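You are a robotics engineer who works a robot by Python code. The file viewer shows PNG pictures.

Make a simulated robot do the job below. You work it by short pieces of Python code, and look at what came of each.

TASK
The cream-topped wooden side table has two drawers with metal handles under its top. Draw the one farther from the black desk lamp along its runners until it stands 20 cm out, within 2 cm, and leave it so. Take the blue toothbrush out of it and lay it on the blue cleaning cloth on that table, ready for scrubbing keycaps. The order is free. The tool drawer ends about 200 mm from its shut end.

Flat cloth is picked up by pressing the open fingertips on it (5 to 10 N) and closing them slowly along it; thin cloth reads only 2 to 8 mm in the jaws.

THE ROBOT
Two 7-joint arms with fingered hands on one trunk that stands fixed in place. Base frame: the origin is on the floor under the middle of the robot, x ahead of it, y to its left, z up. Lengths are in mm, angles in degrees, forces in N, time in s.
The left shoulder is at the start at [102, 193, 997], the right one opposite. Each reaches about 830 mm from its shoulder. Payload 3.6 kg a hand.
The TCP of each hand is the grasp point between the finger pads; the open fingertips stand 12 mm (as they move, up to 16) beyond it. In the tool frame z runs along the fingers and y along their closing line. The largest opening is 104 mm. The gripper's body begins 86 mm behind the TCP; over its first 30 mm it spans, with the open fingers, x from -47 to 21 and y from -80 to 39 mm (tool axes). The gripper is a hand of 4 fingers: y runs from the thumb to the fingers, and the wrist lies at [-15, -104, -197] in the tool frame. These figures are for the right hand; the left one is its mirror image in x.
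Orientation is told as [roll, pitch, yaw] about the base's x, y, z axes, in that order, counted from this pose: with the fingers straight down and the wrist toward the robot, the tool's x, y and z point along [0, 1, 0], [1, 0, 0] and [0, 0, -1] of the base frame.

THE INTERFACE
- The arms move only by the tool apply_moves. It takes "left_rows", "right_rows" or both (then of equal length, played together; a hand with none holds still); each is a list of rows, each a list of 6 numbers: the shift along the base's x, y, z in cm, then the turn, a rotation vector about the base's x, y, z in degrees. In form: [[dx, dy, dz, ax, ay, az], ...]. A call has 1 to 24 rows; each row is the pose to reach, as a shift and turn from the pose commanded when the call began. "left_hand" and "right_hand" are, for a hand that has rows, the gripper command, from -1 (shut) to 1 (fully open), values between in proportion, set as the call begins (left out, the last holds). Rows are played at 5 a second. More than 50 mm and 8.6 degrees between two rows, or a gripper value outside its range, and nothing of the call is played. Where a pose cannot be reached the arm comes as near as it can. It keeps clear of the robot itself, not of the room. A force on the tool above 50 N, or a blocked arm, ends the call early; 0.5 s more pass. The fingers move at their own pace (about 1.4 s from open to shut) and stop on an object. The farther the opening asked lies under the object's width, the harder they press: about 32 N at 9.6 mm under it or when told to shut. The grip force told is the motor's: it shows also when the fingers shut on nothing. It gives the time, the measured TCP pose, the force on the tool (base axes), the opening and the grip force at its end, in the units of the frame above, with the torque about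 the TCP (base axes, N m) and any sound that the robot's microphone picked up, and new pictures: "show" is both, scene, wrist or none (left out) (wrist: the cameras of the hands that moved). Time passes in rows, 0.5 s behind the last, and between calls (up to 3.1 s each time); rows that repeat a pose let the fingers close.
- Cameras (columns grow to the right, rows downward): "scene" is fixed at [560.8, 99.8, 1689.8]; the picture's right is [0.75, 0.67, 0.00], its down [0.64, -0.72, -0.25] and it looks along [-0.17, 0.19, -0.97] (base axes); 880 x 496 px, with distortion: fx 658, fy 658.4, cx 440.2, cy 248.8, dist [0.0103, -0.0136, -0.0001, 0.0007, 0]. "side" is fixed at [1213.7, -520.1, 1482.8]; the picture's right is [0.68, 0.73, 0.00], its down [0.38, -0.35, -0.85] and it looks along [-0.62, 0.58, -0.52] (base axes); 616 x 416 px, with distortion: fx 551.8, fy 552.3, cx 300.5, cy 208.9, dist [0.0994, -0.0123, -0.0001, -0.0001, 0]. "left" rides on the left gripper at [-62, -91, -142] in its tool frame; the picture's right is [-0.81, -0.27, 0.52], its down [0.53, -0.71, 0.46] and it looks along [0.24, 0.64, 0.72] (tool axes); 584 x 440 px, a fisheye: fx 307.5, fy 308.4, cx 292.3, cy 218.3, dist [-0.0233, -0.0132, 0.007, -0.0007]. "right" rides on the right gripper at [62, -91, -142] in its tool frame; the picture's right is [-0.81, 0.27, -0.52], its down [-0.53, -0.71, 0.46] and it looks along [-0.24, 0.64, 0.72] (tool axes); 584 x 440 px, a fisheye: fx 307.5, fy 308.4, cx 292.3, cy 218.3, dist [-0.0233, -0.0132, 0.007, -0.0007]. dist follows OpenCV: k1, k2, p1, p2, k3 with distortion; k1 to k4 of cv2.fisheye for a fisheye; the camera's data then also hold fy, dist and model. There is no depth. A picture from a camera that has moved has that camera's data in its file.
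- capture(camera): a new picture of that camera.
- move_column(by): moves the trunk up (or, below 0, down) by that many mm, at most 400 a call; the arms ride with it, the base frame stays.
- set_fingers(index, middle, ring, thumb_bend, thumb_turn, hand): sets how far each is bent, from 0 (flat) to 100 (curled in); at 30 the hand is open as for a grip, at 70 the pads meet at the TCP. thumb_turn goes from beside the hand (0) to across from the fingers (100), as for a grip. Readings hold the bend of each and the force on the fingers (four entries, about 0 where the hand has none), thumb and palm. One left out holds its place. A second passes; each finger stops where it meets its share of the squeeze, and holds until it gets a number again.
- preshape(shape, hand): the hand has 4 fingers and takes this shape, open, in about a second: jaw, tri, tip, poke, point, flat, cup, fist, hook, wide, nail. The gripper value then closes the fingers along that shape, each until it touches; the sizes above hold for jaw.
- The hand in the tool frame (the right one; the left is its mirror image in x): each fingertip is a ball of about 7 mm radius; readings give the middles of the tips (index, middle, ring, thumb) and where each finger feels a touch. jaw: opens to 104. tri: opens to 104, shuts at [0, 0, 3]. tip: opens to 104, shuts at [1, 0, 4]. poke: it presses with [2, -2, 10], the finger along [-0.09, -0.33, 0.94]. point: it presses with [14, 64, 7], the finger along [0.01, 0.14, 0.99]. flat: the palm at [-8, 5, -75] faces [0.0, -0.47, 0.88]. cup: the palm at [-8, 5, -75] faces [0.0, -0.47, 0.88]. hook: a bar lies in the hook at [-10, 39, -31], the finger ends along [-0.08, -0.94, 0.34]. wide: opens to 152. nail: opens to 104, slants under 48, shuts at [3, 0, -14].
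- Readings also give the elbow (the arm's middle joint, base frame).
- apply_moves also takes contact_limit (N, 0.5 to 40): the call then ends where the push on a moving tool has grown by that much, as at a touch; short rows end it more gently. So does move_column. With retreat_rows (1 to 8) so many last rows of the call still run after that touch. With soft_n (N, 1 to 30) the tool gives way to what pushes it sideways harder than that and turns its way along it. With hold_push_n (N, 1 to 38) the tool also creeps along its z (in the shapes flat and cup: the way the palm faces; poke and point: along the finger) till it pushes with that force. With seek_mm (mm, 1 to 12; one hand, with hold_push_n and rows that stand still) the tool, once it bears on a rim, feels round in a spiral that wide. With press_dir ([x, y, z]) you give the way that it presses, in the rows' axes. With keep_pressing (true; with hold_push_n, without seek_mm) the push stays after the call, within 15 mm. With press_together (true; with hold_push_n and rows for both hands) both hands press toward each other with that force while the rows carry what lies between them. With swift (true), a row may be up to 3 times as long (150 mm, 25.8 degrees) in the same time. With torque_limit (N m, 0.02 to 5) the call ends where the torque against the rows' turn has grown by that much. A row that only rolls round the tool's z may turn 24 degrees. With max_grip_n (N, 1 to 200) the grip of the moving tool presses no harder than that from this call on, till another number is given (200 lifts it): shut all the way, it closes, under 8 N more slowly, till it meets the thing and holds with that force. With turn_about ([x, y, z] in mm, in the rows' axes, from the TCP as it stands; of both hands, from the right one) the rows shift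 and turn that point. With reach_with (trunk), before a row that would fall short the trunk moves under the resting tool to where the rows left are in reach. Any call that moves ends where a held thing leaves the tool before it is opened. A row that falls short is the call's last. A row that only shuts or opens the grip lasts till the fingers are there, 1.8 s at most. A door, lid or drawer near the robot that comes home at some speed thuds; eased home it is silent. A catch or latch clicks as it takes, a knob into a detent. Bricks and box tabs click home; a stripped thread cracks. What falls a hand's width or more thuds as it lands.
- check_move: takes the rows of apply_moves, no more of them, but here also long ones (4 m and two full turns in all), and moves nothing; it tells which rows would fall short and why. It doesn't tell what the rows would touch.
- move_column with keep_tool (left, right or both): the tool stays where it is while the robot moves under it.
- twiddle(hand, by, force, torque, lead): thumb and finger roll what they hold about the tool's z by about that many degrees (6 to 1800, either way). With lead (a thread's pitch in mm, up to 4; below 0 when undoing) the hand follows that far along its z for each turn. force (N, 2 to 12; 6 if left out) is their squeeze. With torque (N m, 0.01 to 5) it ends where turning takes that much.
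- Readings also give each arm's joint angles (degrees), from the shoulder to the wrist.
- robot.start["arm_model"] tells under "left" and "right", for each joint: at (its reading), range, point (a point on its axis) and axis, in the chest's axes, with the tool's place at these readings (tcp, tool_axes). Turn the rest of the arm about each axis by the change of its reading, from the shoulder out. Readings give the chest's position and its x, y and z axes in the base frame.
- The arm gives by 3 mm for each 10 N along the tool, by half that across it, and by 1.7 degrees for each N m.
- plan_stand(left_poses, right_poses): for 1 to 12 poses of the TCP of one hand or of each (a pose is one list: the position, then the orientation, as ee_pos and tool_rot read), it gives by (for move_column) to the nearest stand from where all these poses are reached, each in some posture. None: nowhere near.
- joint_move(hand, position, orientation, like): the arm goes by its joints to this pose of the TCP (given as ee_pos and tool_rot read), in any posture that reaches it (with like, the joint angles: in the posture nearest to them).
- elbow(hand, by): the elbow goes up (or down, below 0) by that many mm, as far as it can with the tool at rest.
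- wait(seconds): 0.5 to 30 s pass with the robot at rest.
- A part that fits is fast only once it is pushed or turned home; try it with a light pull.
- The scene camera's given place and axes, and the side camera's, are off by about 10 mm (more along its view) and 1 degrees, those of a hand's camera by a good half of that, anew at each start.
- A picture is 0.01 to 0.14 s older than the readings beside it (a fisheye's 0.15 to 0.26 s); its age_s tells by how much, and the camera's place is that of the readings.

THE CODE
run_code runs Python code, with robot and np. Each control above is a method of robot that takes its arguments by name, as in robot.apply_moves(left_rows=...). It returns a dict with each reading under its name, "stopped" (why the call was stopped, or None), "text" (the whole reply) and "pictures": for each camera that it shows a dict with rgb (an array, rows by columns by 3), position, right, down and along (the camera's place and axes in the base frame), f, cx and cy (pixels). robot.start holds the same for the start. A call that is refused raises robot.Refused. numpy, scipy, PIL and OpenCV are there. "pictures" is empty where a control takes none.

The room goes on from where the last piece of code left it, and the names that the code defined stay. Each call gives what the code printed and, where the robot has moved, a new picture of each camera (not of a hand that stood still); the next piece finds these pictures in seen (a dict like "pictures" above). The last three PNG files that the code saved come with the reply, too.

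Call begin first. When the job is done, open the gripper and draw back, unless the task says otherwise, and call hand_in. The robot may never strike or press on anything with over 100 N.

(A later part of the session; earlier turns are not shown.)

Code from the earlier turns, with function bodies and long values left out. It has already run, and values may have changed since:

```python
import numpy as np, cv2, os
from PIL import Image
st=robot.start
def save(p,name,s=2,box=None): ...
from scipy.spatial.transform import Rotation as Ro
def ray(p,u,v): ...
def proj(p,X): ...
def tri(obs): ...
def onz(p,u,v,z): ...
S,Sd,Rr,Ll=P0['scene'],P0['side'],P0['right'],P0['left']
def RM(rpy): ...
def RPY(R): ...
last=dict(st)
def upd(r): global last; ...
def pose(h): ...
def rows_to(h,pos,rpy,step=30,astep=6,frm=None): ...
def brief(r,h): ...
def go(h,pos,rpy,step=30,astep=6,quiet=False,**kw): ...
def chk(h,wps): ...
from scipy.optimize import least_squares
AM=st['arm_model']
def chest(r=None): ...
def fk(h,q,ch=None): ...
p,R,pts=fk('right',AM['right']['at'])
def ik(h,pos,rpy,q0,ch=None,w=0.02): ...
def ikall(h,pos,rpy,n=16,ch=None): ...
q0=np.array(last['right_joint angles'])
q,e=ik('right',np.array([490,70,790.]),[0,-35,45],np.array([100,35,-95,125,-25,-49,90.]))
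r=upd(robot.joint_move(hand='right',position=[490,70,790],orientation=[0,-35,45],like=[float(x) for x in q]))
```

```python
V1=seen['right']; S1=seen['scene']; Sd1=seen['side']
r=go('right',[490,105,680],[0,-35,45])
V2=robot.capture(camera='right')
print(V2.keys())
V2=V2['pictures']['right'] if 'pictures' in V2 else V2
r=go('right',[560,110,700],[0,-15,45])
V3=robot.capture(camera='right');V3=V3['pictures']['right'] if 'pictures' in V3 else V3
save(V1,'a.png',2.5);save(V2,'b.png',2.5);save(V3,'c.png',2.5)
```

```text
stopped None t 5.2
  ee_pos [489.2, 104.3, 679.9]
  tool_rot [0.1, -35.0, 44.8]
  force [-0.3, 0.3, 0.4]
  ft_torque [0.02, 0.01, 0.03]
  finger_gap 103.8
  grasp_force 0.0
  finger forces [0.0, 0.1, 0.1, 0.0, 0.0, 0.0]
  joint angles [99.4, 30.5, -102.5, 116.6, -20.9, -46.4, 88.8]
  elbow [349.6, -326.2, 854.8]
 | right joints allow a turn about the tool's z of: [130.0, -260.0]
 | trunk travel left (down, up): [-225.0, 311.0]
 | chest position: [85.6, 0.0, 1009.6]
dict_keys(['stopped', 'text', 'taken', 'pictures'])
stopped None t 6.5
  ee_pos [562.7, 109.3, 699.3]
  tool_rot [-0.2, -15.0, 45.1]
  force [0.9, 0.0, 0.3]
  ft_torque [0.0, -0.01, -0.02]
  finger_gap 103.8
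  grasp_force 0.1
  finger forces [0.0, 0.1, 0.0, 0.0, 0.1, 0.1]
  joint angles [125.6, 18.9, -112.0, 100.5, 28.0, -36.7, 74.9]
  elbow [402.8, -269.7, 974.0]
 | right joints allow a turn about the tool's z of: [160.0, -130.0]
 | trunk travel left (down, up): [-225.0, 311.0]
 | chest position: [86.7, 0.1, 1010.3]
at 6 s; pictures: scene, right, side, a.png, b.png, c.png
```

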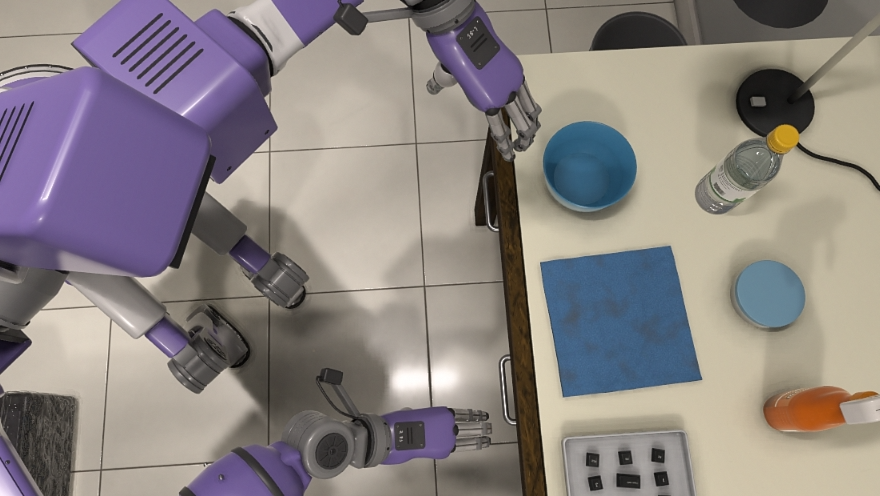

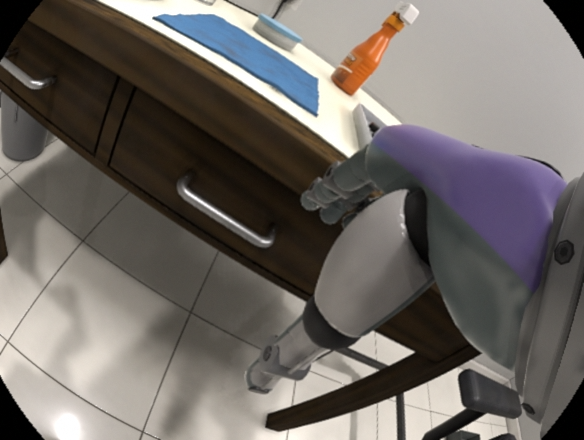

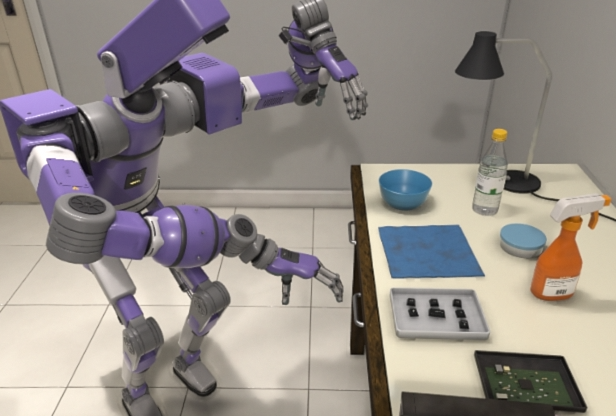

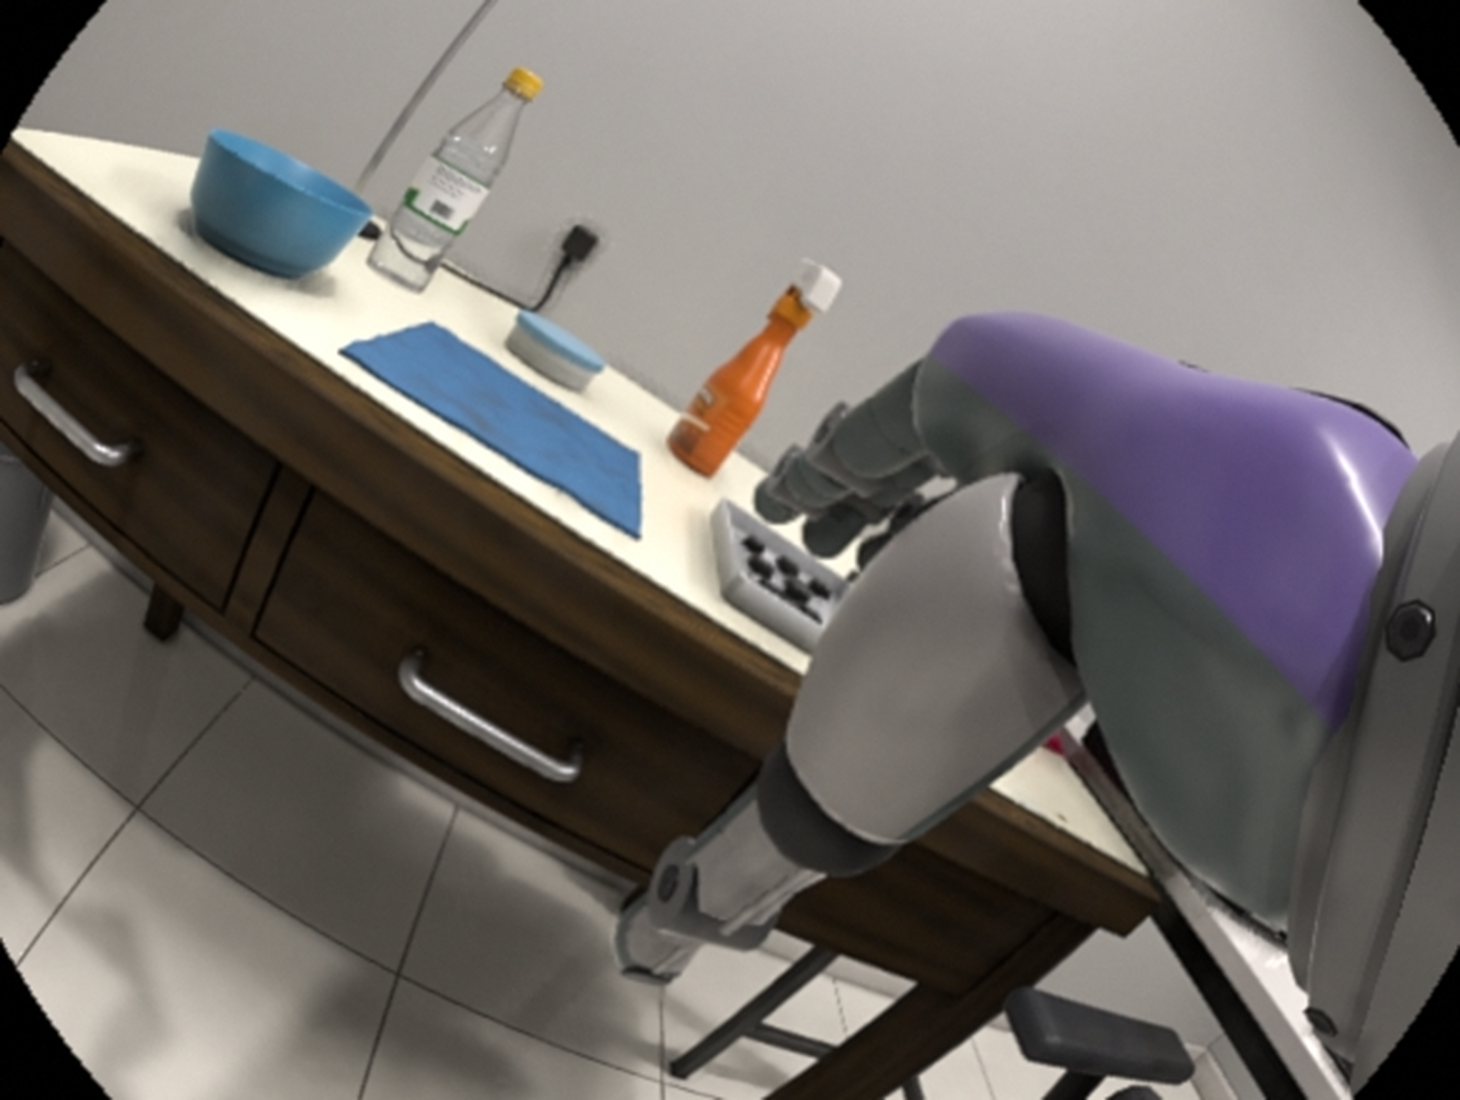

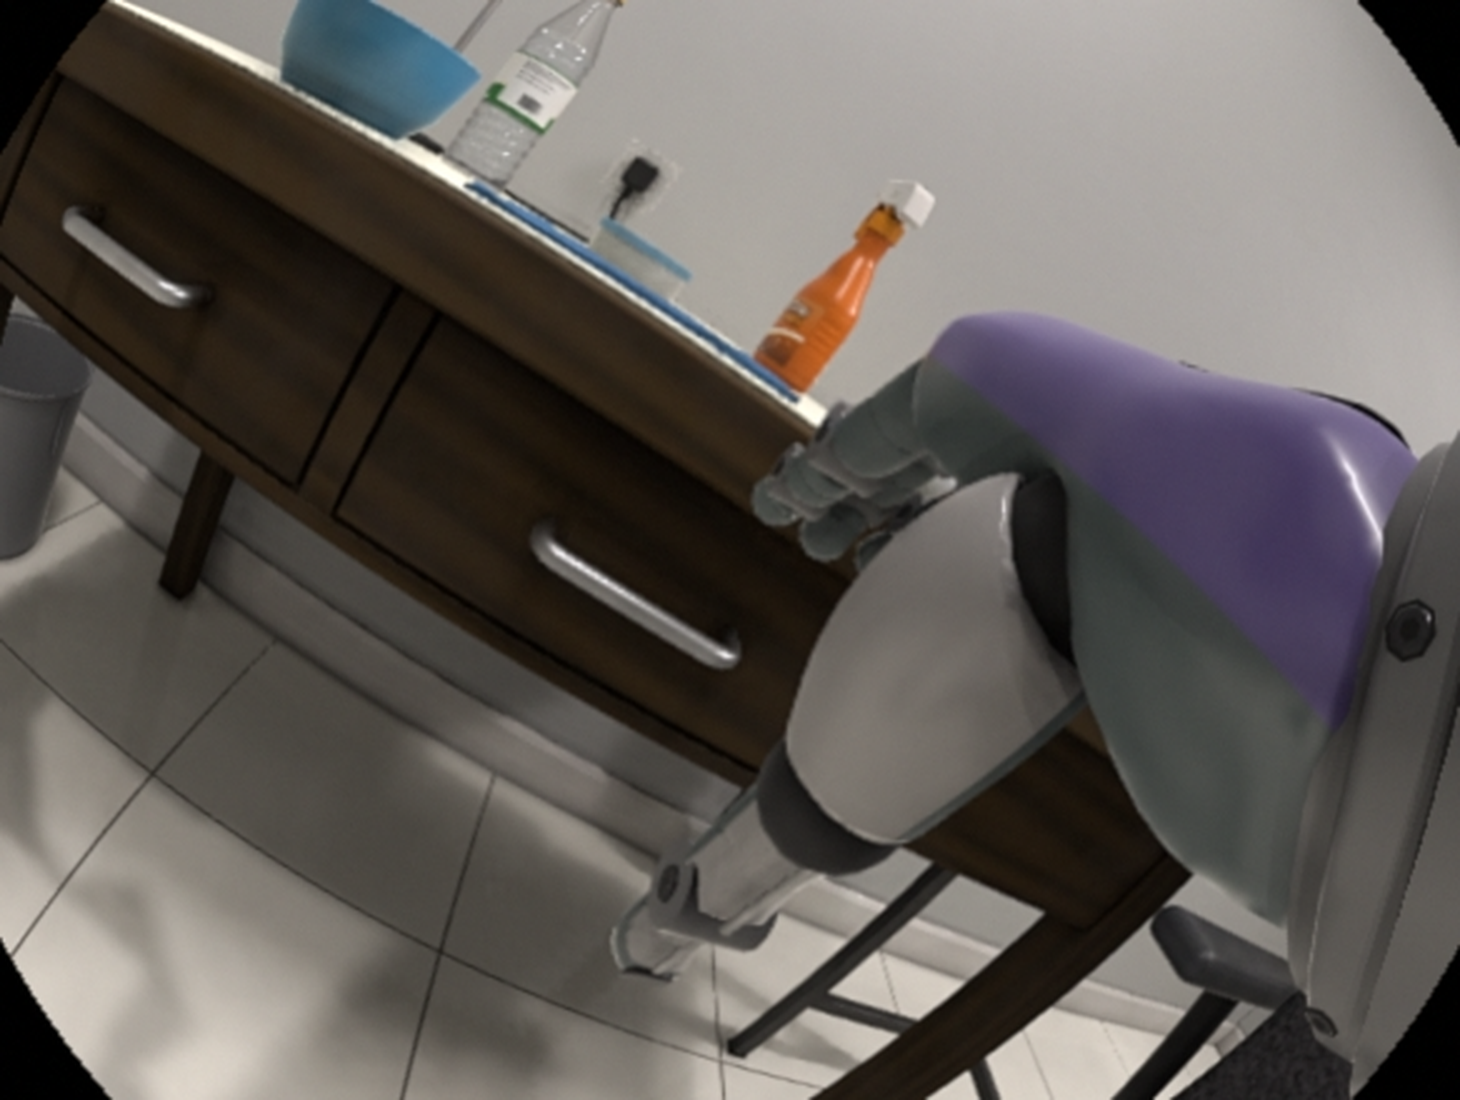

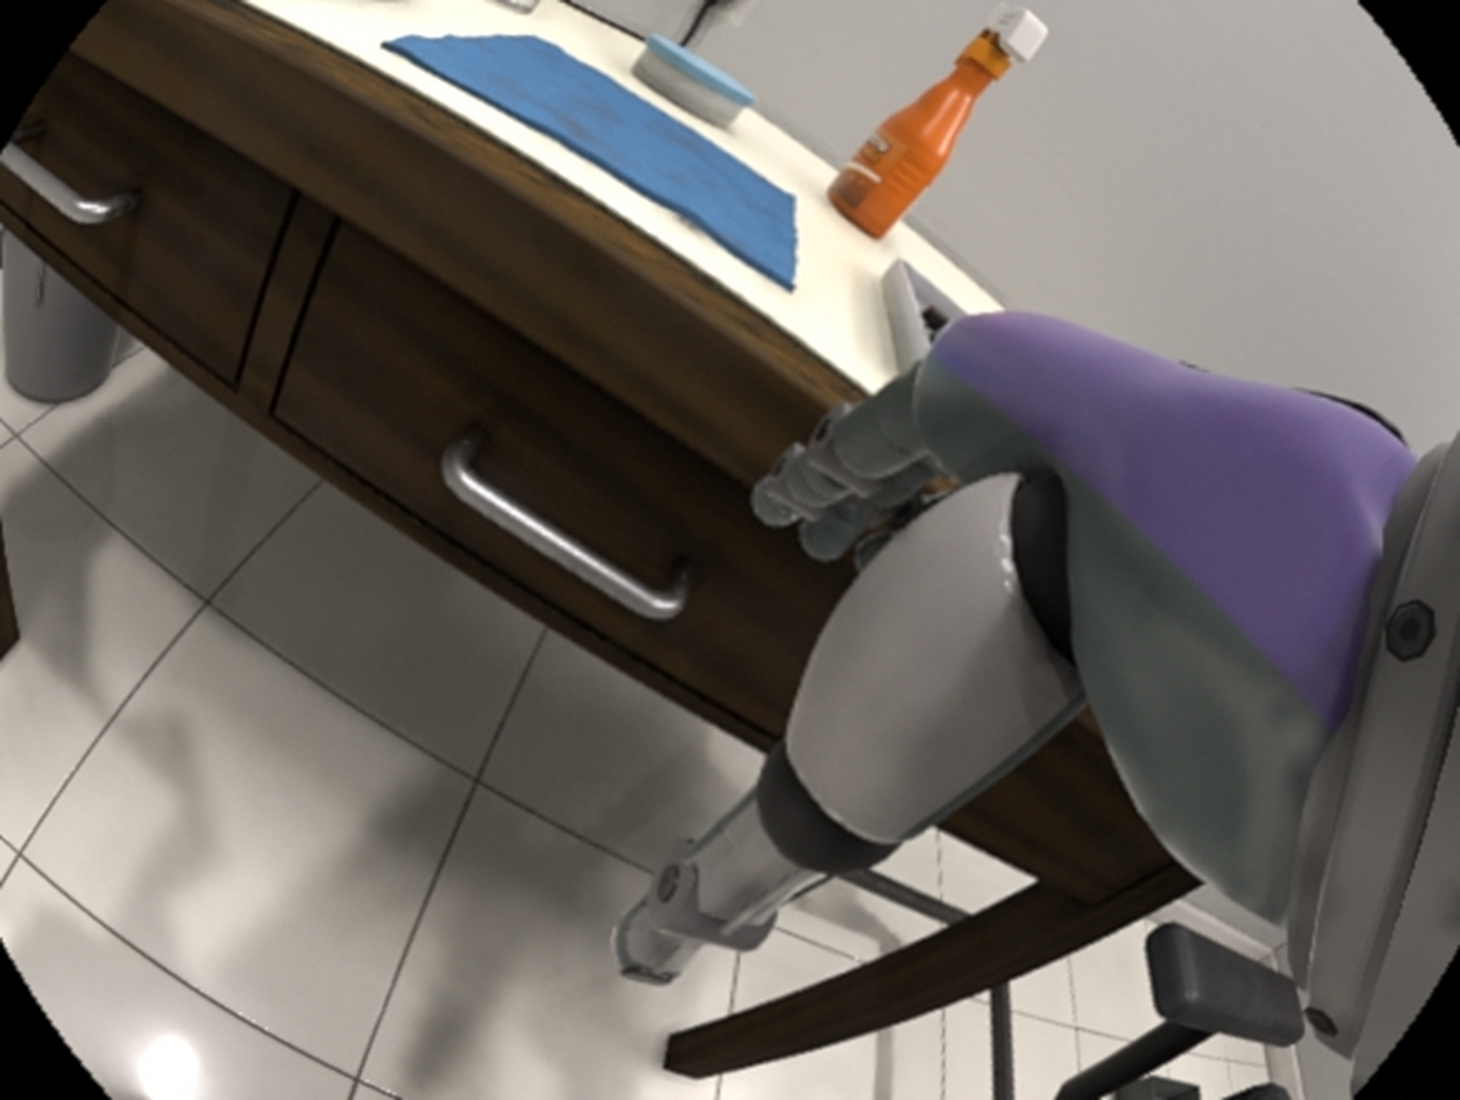

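```python
def z(x,y,s=2.5): return ((x+.5)/s-.5,(y+.5)/s-.5)
def corr(p,x):
    B=np.array([p['right'],p['down'],p['along']],float).T
    q=dict(p);B2=B@Ro.from_rotvec(np.radians(x[3:])).as_matrix()
    q['position']=np.array(p['position'])+B@x[:3];q['right'],q['down'],q['along']=B2.T
    return q
OBS=[]
def ob(name,*l):
    for cam,p,uv in l: OBS.append((name,cam,p,np.array(uv,float)))
r_='right';l_='left'
ob('CNL',(r_,V1,z(340,351)),(r_,V2,z(465,186)),(r_,V3,z(382,45)),(l_,Ll,z(882,633)),('side',Sd,z(946,567)),('scene',S,z(1080,524,2)))
ob('CNR',(r_,V1,z(640,538)),(r_,V2,z(797,402)),(r_,V3,z(793,291)),(r_,Rr,z(255,473)),(l_,Ll,z(945,375)),('side',Sd,z(979,693)),('scene',S,z(1127,794,2)))
ob('CFR',(r_,V1,z(641,453)),(r_,V3,z(796,197)),(r_,Rr,z(230,238)),(l_,Ll,z(724,386)),('side',Sd,z(1211,689)),('scene',S,z(1404,759,2)))
ob('CFL',(r_,V1,z(432,322)),(r_,V3,z(533,36)),('side',Sd,z(1147,562)),('scene',S,z(1341,491,2)))
ob('DBL',(r_,V1,z(255,635)),(r_,V2,z(334,514)),(r_,V3,z(273,413)))
ob('D2',(r_,V1,z(223,610)),(r_,V2,z(299,487)),(r_,V3,z(236,388)))
ob('HLB',(r_,V1,z(420,655)),(r_,V2,z(550,525)),(r_,V3,z(478,435)),(r_,Rr,z(172,632)),(l_,Ll,z(1022,542)))
ob('HRB',(r_,V1,z(578,745)),(r_,V2,z(733,635)),(r_,V3,z(685,568)),(r_,Rr,z(308,612)),(l_,Ll,z(1048,432)))
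ob('cap',(r_,V1,z(524,77)),('scene',S,z(1572,273,2)),('side',Sd,z(1249,330)))
ob('F1',(r_,V1,z(398,975)),(r_,V2,z(441,950)),(r_,V3,z(476,780)))
ob('F2',(r_,V1,z(137,808)),(r_,V2,z(153,772)),(r_,V3,z(208,602)))
ob('F3',(r_,Rr,z(360,877)),(l_,Ll,z(1211,660)),('scene',S,z(868,896,2)))
ob('key',(r_,Rr,z(420,350)),(l_,Ll,z(892,260)),('scene',S,z(1257,961,2)),('side',Sd,z(1092,779)))
ob('spot',(r_,Rr,z(742,457)),(l_,Ll,z(1035,109)),(r_,V1,z(1062,817)))
ob('tcorner',('side',Sd,z(902,410)),(r_,V1,z(12,131)))
for n in dict.fromkeys(o[0] for o in OBS): print(n,tri([(o[2],*o[3]) for o in OBS if o[0]==n]))
def tipw(r,h,i): return np.array(r[h+'_ee_pos'])+RM(r[h+'_tool_rot'])@np.array(r[h+'_fingertips'][i])
print('tips in right cam',proj(Rr,[tipw(st,'right',i) for i in range(4)])*2.5)
print('tips in left cam',proj(Ll,[tipw(st,'left',i) for i in range(4)])*2.5)
print('left tips in scene',proj(S,[tipw(st,'left',i) for i in range(4)])*2)
print('tips in side',proj(Sd,[tipw(st,h,i) for h in ['left','right'] for i in range(4)])*2.5)
```

```text
CNL (array([515.1, 381.7, 733.5]), [1.5, 2.2, 2.0, 7.4, 13.9, 12.0])
CNR (array([664.2, 251.2, 734.8]), [1.8, 1.8, 3.2, 2.1, 8.9, 13.0, 12.1])
CFR (array([795.8, 400.3, 736. ]), [3.5, 4.3, 1.0, 10.7, 12.5, 11.4])
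CFL (array([646.3, 526.6, 737. ]), [3.8, 5.4, 14.0, 8.1])
DBL (array([519.1, 338.7, 564.8]), [0.6, 0.3, 0.4])
D2 (array([500.2, 352.9, 567.7]), [1.5, 0.6, 1.0])
HLB (array([583.8, 271. , 620.5]), [1.4, 3.2, 2.5, 1.3, 8.0])
HRB (array([653.9, 197.6, 623.8]), [1.5, 4.3, 3.0, 0.9, 8.1])
cap (array([648.7, 636.1, 949.9]), [6.9, 7.6, 10.8])
F1 (array([833. , 319.5,  51.1]), [2.0, 1.2, 0.9])
F2 (array([570.8, 595.8,  39. ]), [2.8, 1.3, 2.0])
F3 (array([592.7,  49. , -70.6]), [8.4, 6.8, 10.5])
key (array([796.9, 223. , 747.8]), [2.0, 9.8, 13.4, 9.4])
spot (array([910.4, -12.1, 723.1]), [2.6, 6.6, 6.6])
tcorner (array([261. , 615. , 737.1]), [7.7, 7.7])
tips in right cam [[773.97135945 510.83303445]
 [820.08073882 539.41819917]
 [868.77425324 567.05463003]
 [654.84958782 931.27151419]]
tips in left cam [[688.63824049 512.91355057]
 [641.80171254 542.47822965]
 [587.55133979 566.68131082]
 [806.60131421 932.11466813]]
left tips in scene [[1020.45090492  299.04691   ]
 [1041.0512485   280.57576078]
 [1062.31397602  257.76954984]
 [ 874.90039952  168.30750396]]
tips in side [[876.63459007 304.98822327]
 [889.98863818 301.10552456]
 [903.38207666 292.65666082]
 [792.47895339 268.6887615 ]
 [761.77998146 529.29199041]
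 [746.40629362 540.95254276]
 [727.7810541  544.23357377]
 [648.88172487 470.7894295 ]]
at 6 s; pictures: none, as the robot has not moved
```

```python
KN=[]
def kn(cam,p,X,uv,w=1): KN.append((cam,p,np.array(X),np.array(uv,float),w))
kn('right',Rr,tipw(st,'right',0),z(773,503));kn('right',Rr,tipw(st,'right',1),z(824,535));kn('right',Rr,tipw(st,'right',3),z(645,940),.4)
kn('left',Ll,tipw(st,'left',0),z(678,548));kn('left',Ll,tipw(st,'left',1),z(632,580));kn('left',Ll,tipw(st,'left',2),z(578,603));kn('left',Ll,tipw(st,'left',3),z(808,985),.4)
kn('scene',S,tipw(st,'left',0),z(1018,311,2));kn('scene',S,tipw(st,'left',1),z(1040,293,2));kn('scene',S,tipw(st,'left',3),z(866,178,2),.6)
kn('side',Sd,tipw(st,'left',0),z(882,293));kn('side',Sd,tipw(st,'left',3),z(797,257),.6);kn('side',Sd,tipw(st,'right',0),z(768,518));kn('side',Sd,tipw(st,'right',2),z(734,533));kn('side',Sd,tipw(st,'right',3),z(655,459),.6)
CAMS=['scene','side','left','right']
def bundle(verbose=True):
    names=list(dict.fromkeys(o[0] for o in OBS))
    X0=np.array([tri([(o[2],*o[3]) for o in OBS if o[0]==n])[0] for n in names])
    def f(x,det=False):
        C={c:x[6*i:6*i+6] for i,c in enumerate(CAMS)};X=x[24:].reshape(-1,3);res=[];lab=[]
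        for n,c,p,uv in OBS: res.append((proj(corr(p,C[c]),X[names.index(n)])[0]-uv)/0.8);lab.append((n,c))
        for c,p,Xk,uv,w in KN: res.append((proj(corr(p,C[c]),Xk)[0]-uv)*w/1.5);lab.append(('tip',c))
        if det: return list(zip(lab,np.round(res,1).tolist()))
        for c in CAMS: res.append(C[c]/(np.array([7,7,10,.7,.7,.7])*(1 if c in('scene','side') else .6)))
        res.append([X[i][2]/2 for i,n in enumerate(names) if n[0]=='F'])
        return np.concatenate([np.ravel(a) for a in res])
    s=least_squares(f,np.r_[np.zeros(24),X0.ravel()],loss='soft_l1',f_scale=1.5)
    C={c:s.x[6*i:6*i+6] for i,c in enumerate(CAMS)};X=dict(zip(names,s.x[24:].reshape(-1,3)))
    if verbose:
        for c in C: print(c,C[c].round(2))
        for n in X: print(n,X[n].round(1))
        print([a for a in f(s.x,True) if np.hypot(*a[1])>2])
    return C,X
CC,PX=bundle()
def ang(a,b): d=PX[b]-PX[a];return np.degrees(np.arctan2(d[1],d[0])),np.linalg.norm(d)
print(ang('HLB','HRB'),ang('D2','DBL'),ang('CNL','CNR'))
for nm,p,pts in [('scene',S,[z(1015,215,2),z(1093,990,2)]),('side',Sd,[z(902,410),z(981,1038)])]:
    a,b=[onz(corr(p,CC[nm]),*q,PX['CNR'][2]-2) for q in pts];print(nm,a,b,np.degrees(np.arctan2(*(b-a)[1::-1])))
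```

```text
scene [-0.46 -3.15  6.28  0.29  0.25  0.09]
side [-0.33 -2.62 -7.47 -0.69 -0.23  0.44]
left [ 0.44 -7.61  5.77  0.51  0.47  0.31]
right [-0.07  1.    1.6   0.13  0.2  -0.08]
CNL [516.8 378.5 732. ]
CNR [665.2 248.5 733.9]
CFR [796.9 396.7 734.9]
CFL [647.  527.8 732.1]
DBL [520.6 336.9 565.7]
D2 [501.7 350.1 568.7]
HLB [584.5 266.4 624.3]
HRB [653.5 193.6 627.9]
cap [649.4 638.1 943.9]
F1 [8.695e+02 3.388e+02 3.000e-01]
F2 [5.860e+02 6.247e+02 3.000e-01]
F3 [ 5.866e+02  5.490e+01 -2.000e-01]
key [798.7 219.6 744.5]
spot [903.5 -14.2 729.7]
tcorner [269.5 595.1 733.7]
[(('D2', 'right'), [-0.1, 2.0]), (('F1', 'right'), [-1.6, 1.6])]
(np.float64(-46.54965477431614), np.float64(100.33808261136735)) (np.float64(-35.07191831301875), np.float64(23.23465829790347)) (np.float64(-41.21638019935985), np.float64(197.28802663806883))
scene [317.4 539.8 731.9] [729.5 131.7 731.9] -44.72057875989626
side [264.9 599.7 731.9] [883.6 -20.5 731.9] -45.06937091554942
at 6 s; pictures: none, as the robot has not moved
```

```python
Mv=np.array([1,1,0])/2**.5;Tv=np.array([1,-1,0])/2**.5;Zv=np.array([0,0,1.])
def W(m,t,zz): return m*Mv+t*Tv+zz*Zv
def T(X): X=np.array(X,float);return np.array([X@Mv,X@Tv,X[2]]).round(1)
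def fitline(obs):
    A=[];b=[]
    for c,p,uv in obs:
        o,d=ray(corr(p,CC[c]),*uv);n=np.cross(d,Tv);n/=np.linalg.norm(n)
        A.append([n@Mv,n[2]]);b.append(n@o)
    A=np.array(A);x=np.linalg.lstsq(A,b,rcond=None)[0];return x.round(1),(A@x-b).round(1)
bar=[(r_,V1,z(440,703)),(r_,V1,z(520,752)),(r_,V2,z(580,572)),(r_,V2,z(690,641)),(r_,V3,z(500,510)),(r_,V3,z(620,585)),(r_,Rr,z(215,667)),(r_,Rr,z(280,655)),(l_,Ll,z(1057,510)),(l_,Ll,z(1068,460)),('scene',S,z(1008,760,2)),('scene',S,z(1012,810,2)),('side',Sd,z(888,760)),('side',Sd,z(895,795))]
print('bar',fitline(bar))
print('top edge low',fitline([(r_,V1,z(300,475)),(r_,V2,z(420,298)),(r_,V3,z(320,203)),(r_,V3,z(700,460)),(r_,V2,z(740,510)),('scene',S,z(1022,700,2)),('side',Sd,z(910,800))]))
def overlay(c,p,lines,name,s=3,box=None,gain=1.0):
    q=corr(p,CC[c]);im=np.clip(p['rgb'].astype(float)*gain,0,255).astype(np.uint8)
    im=cv2.resize(im,None,fx=s,fy=s,interpolation=cv2.INTER_CUBIC)
    for a,b in lines:
        uv=proj(q,np.linspace(a,b,12));uv=((uv+.5)*s-.5).round().astype(np.int32)
        cv2.polylines(im,[uv],False,(255,0,0),1)
    if box: im=im[int(box[1]*s):int(box[3]*s),int(box[0]*s):int(box[2]*s)]
    Image.fromarray(im).save(name)
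(bm,bz),_=fitline(bar)
L=[(W(bm,225,bz),W(bm,325,bz)),(W(bm,225,bz),W(603,225,bz)),(W(bm,325,bz),W(603,325,bz))]
overlay('right',V3,L,'a.png',4,(60,60,360,320),2)
overlay('right',Rr,L,'b.png',5,(0,180,220,320),1.6)
```

```text
bar (array([576.5, 621.4]), array([ 0.1, -0.6,  1.1,  0.9, -1.6, -0.8, -0.5, -0.2,  1. ,  0.9, -0.8,
       -0.9, -1.1,  2.8]))
top edge low (array([584.4, 682.6]), array([ 0.6,  0.1,  0.1, -1.3,  0.4, -0.5,  0.7]))
at 6 s; pictures: a.png, b.png
```

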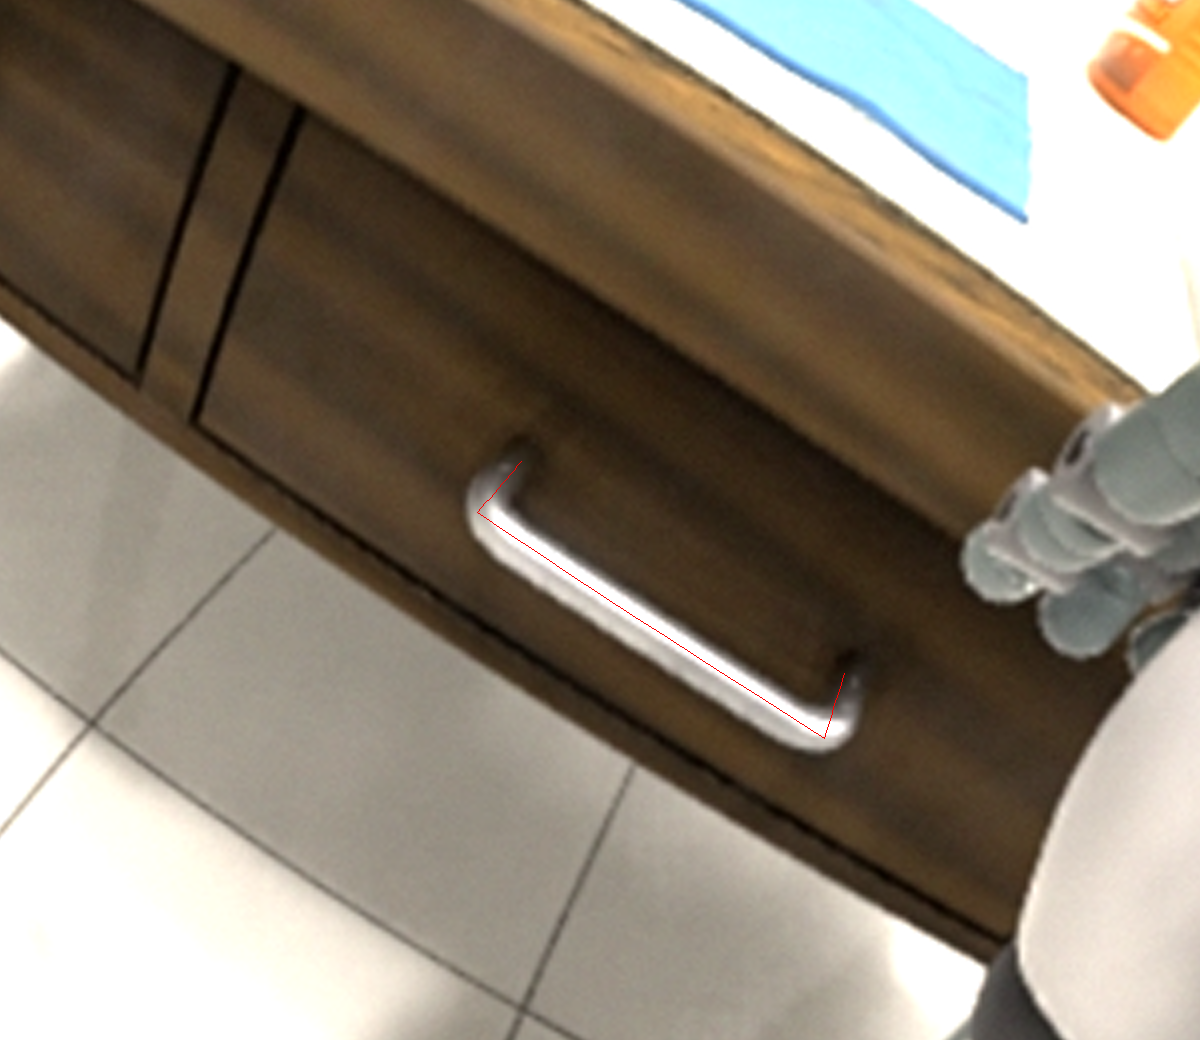

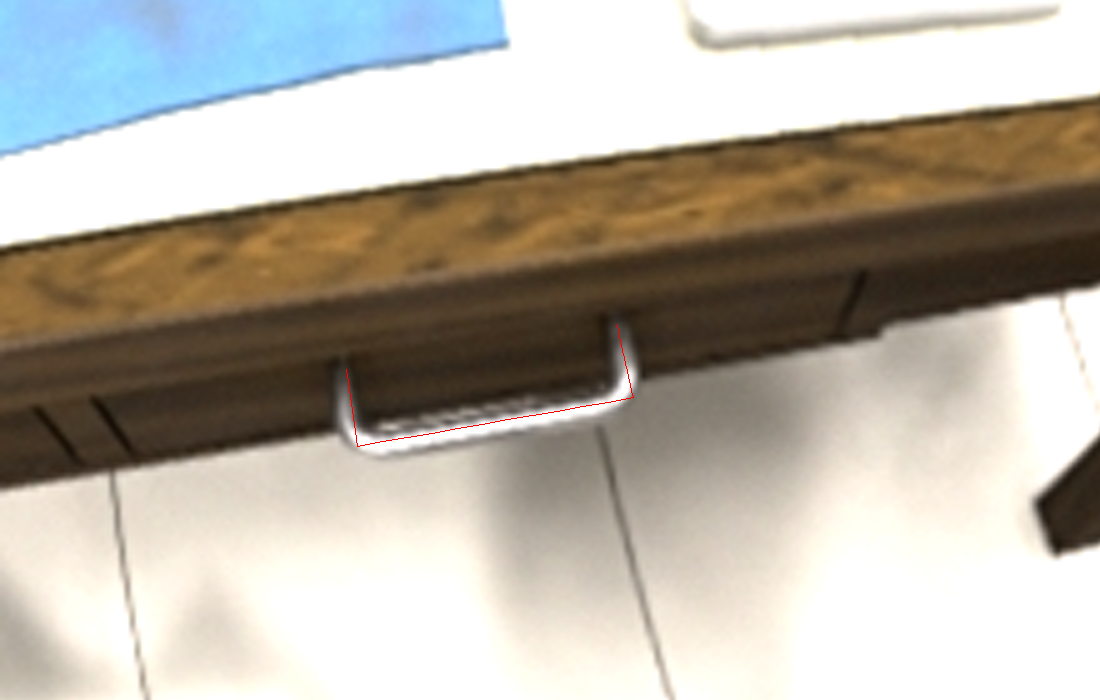

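```python
r=go('right',W(450,270,720),[0,-35,45],quiet=True)
r=upd(robot.move_column(by=-90));brief(r,'right');print(r['left_ee_pos'],r['left_tool_rot'],r['left_joint angles'],r['chest axes'])
q=np.array(r['right_joint angles'])
for pit in [-55,-65,-75]:
    qq=q
    for m in [480,580,480,380,340]:
        qq,e=ik('right',W(m,270,621),[0,pit,45],qq);print(pit,m,qq.round(),round(e,1),fk('right',qq)[2][3].round())
```

```text
stopped None t 9.3
  ee_pos [507.6, 128.5, 631.0]
  tool_rot [-0.4, -35.0, 45.3]
  force [-1.1, -0.2, -0.3]
  ft_torque [0.01, 0.0, 0.02]
  finger_gap 103.8
  grasp_force 0.0
  finger forces [0.0, 0.1, 0.0, 0.0, 0.0, 0.0]
  joint angles [69.3, 19.9, -58.8, 121.6, 2.1, -49.6, 32.0]
  elbow [276.1, -273.4, 635.9]
 | trunk travel left (down, up): [-135.0, 401.0]
 | chest position: [113.1, 0.5, 913.7]
[363.2, 381.9, 905.5] [0.0, 0.2, 0.0] [46.2, 77.9, 58.6, 127.9, 97.0, -115.3, 30.6] [[0.7293, 0.0, -0.6842], [0.0, 1.0, 0.0001], [0.6842, 0.0, 0.7293]]
-55 480 [ 54.  13. -49. 108. -13. -15.  29.] 0.0 [ 204. -240.  600.]
-55 580 [ 66.  -1. -49.  86. -13. -11.  29.] 0.0 [ 265. -164.  619.]
-55 480 [ 54.  13. -49. 108. -13. -15.  29.] 0.0 [ 204. -240.  600.]
-55 380 [ 39.  26. -44. 125. -14. -13.  29.] 0.0 [ 129. -309.  609.]
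-55 340 [ 32.  30. -40. 130. -15. -10.  29.] 0.0 [  95. -334.  622.]
-65 480 [ 48.   8. -43. 102.  -9.   3.  18.] 0.0 [ 173. -218.  591.]
-65 580 [ 60.  -5. -42.  79. -10.   7.  18.] 0.0 [ 239. -143.  611.]
-65 480 [ 48.   8. -43. 102.  -9.   3.  18.] 0.0 [ 173. -218.  591.]
-65 380 [ 33.  21. -39. 118.  -8.   5.  18.] 0.0 [  99. -286.  602.]
-65 340 [ 27.  25. -36. 123.  -8.   8.  18.] 0.0 [  68. -311.  616.]
-75 480 [ 47.   6. -41.  93.  -3.  20.  10.] 0.0 [ 168. -205.  590.]
-75 580 [ 61.  -8. -41.  69.  -3.  25.   9.] 0.0 [ 240. -131.  614.]
-75 480 [ 47.   6. -41.  93.  -3.  20.  10.] 0.0 [ 168. -205.  590.]
-75 380 [ 33.  18. -38. 110.  -2.  22.  10.] 0.0 [  97. -273.  599.]
-75 340 [ 27.  23. -36. 115.  -1.  25.  10.] 0.0 [  68. -299.  611.]
at 9 s; pictures: scene, right, left, side
```

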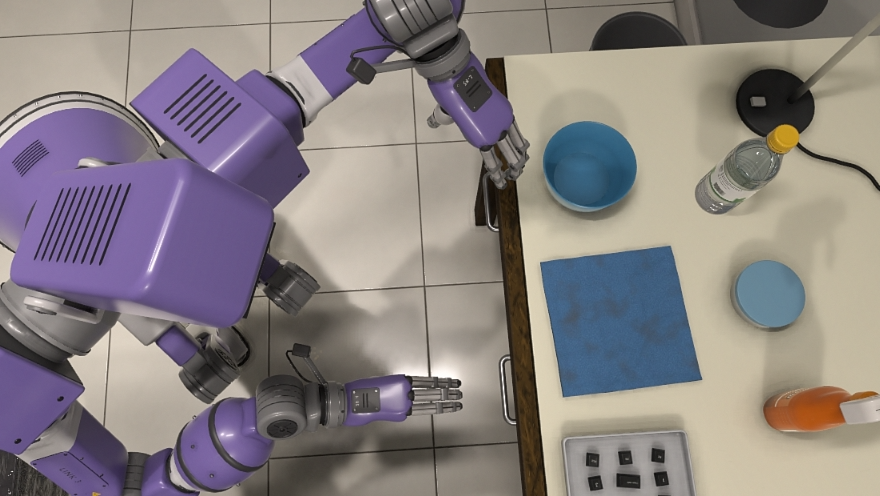

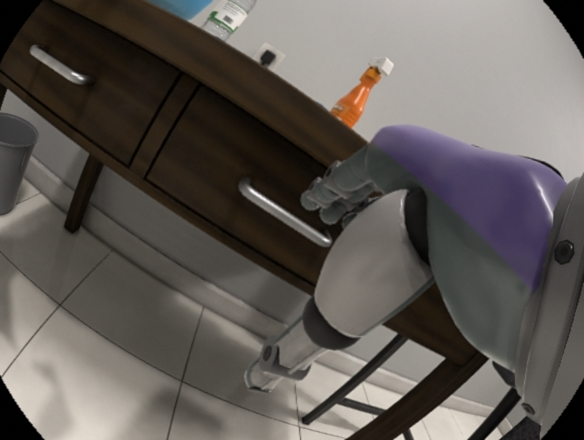

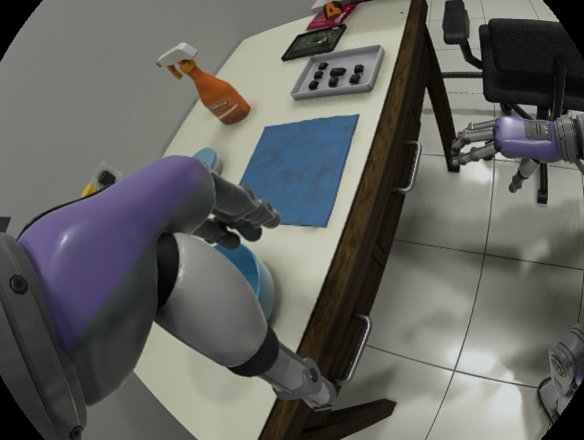

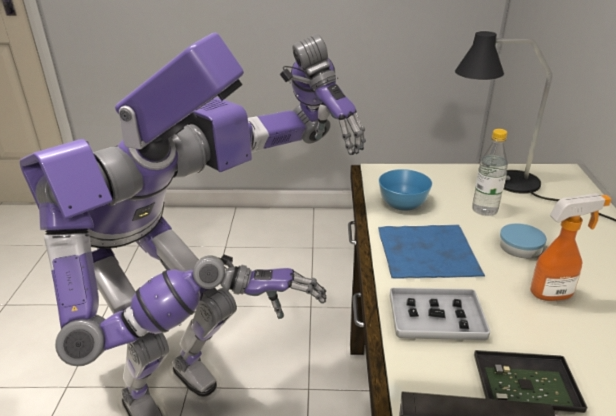

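```python
L1=seen['left'];V4=seen['right'];S2=seen['scene'];Sd2=seen['side'];r1=dict(last)
chk('right',[(W(470,270,621),[0,-75,45]),(W(580,270,621),[0,-75,45]),(W(480,270,621),[0,-75,45]),(W(380,270,621),[0,-75,45]),(W(310,270,621),[0,-75,45])])
r=go('right',W(470,270,621),[0,-75,45],right_hand=-0.3,quiet=True)
r=go('right',W(530,270,621),[0,-75,45],step=15);print(r['right_fingertips'],T(r['right_ee_pos']),[T(tipw(r,'right',i)) for i in range(4)])
L2=robot.capture(camera='left')['pictures']['left']
save(L2,'a.png',4,(360,80,584,240))
```

```text
every row is in reach
right fingertips at the last pose, as now bent (base frame): [[418.0, 44.0, 675.0], [431.0, 33.0, 676.0], [441.0, 19.0, 678.0], [400.0, 18.0, 563.0]]
stopped None t 12.7
  ee_pos [564.3, 184.0, 620.8]
  tool_rot [0.9, -74.8, 44.0]
  force [-0.7, 0.3, 0.9]
  ft_torque [-0.01, 0.02, -0.02]
  finger_gap 34.7
  grasp_force 0.0
  finger forces [0.0, 0.0, 0.0, 0.1, 0.0, 0.0]
  joint angles [49.8, -4.8, -35.8, 83.2, -21.6, 22.1, 23.6]
  elbow [186.5, -154.0, 594.7]
 | right joints allow a turn about the tool's z of: [30.0, -150.0]
 | trunk travel left (down, up): [-135.0, 401.0]
 | chest position: [113.5, 0.5, 913.2]
[[6.4, 23.8, 3.9], [-11.7, 24.9, 3.5], [-26.9, 26.4, -0.8], [0.4, -26.2, 2.9]] [529.1 268.9 620.8] [array([539.1, 262.6, 642.8]), array([539. , 280.7, 643.9]), array([535.2, 295.9, 646.4]), array([525.1, 268.4, 594.8])]
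at 13 s; pictures: scene, right, side, a.png
```

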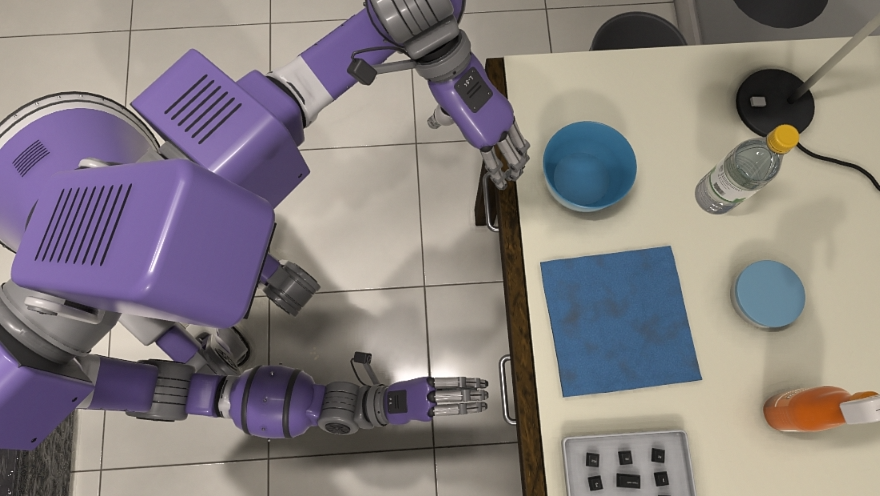

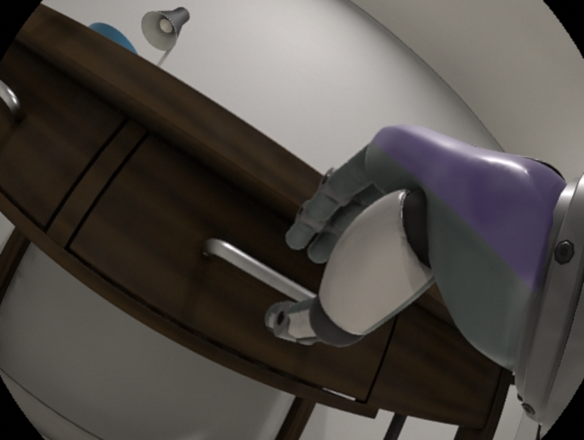

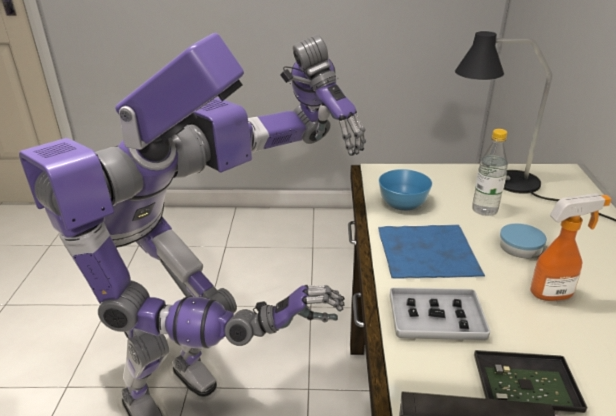

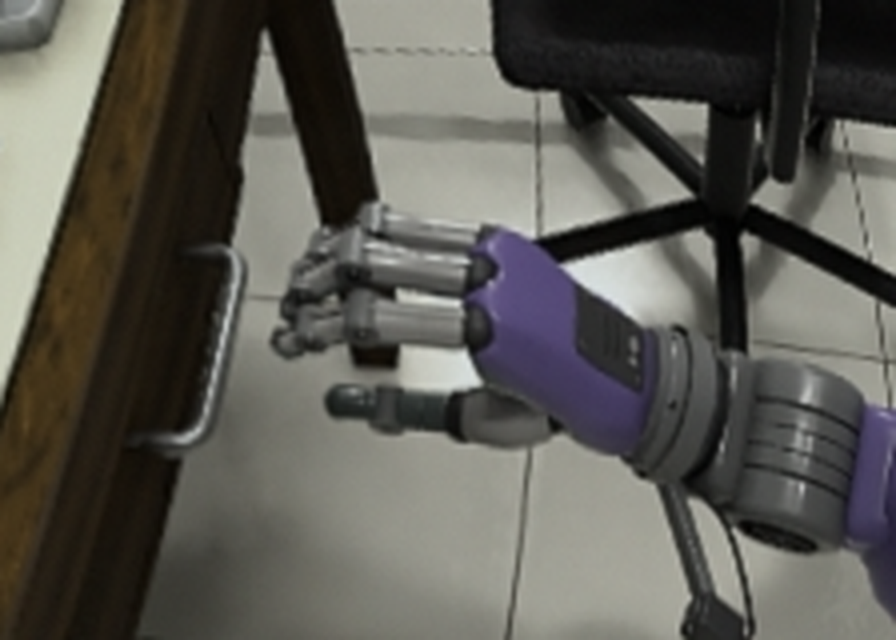

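```python
V5=seen['right']
bar2=bar+[(r_,V5,(240,260.5)),(r_,V5,(290,287)),(r_,V4,(270,206)),(r_,V4,(310,232)),(l_,L2,(360+225/4-.4,80+340/4-.4)),(l_,L2,(360+234/4-.4,80+300/4-.4))]
print(fitline(bar2))
r=go('right',W(583,268,621),[0,-75,45],step=8,contact_limit=5);print(T(r['right_ee_pos']),[T(tipw(r,'right',i)) for i in range(4)])
L3=robot.capture(camera='left')['pictures']['left']
save(L3,'a.png',5,(370,100,530,230))
save(robot.capture(camera='right')['pictures']['right'],'b.png',4,(160,150,420,380))
```

```text
(array([575.3, 623.9]), array([-1.3, -2. , -0.8, -1. , -2.8, -1.9, -0.2,  0.1,  1.4,  1.4,  0.2,
       -0. , -0.2,  3.7,  0.4,  2.1,  2.2,  2.8, -0.6, -0.7]))
stopped None t 15.2
  ee_pos [603.9, 222.0, 621.5]
  tool_rot [-1.2, -74.8, 45.9]
  force [0.2, 0.6, 0.1]
  ft_torque [0.01, -0.01, 0.01]
  finger_gap 34.7
  grasp_force 0.1
  finger forces [0.0, 0.1, 0.0, 0.0, 0.0, 0.0]
  joint angles [60.1, -9.4, -39.2, 68.6, -7.7, 24.8, 11.8]
  elbow [238.2, -124.2, 614.0]
 | right joints allow a turn about the tool's z of: [20.0, -150.0]
 | trunk travel left (down, up): [-135.0, 401.0]
 | chest position: [114.3, 0.5, 913.0]
[584.  270.  621.5] [array([594. , 263.6, 643.4]), array([593.9, 281.7, 644.7]), array([590. , 296.8, 647.3]), array([579.9, 269.8, 595.5])]
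at 15 s; pictures: scene, right, side, a.png, b.png
```

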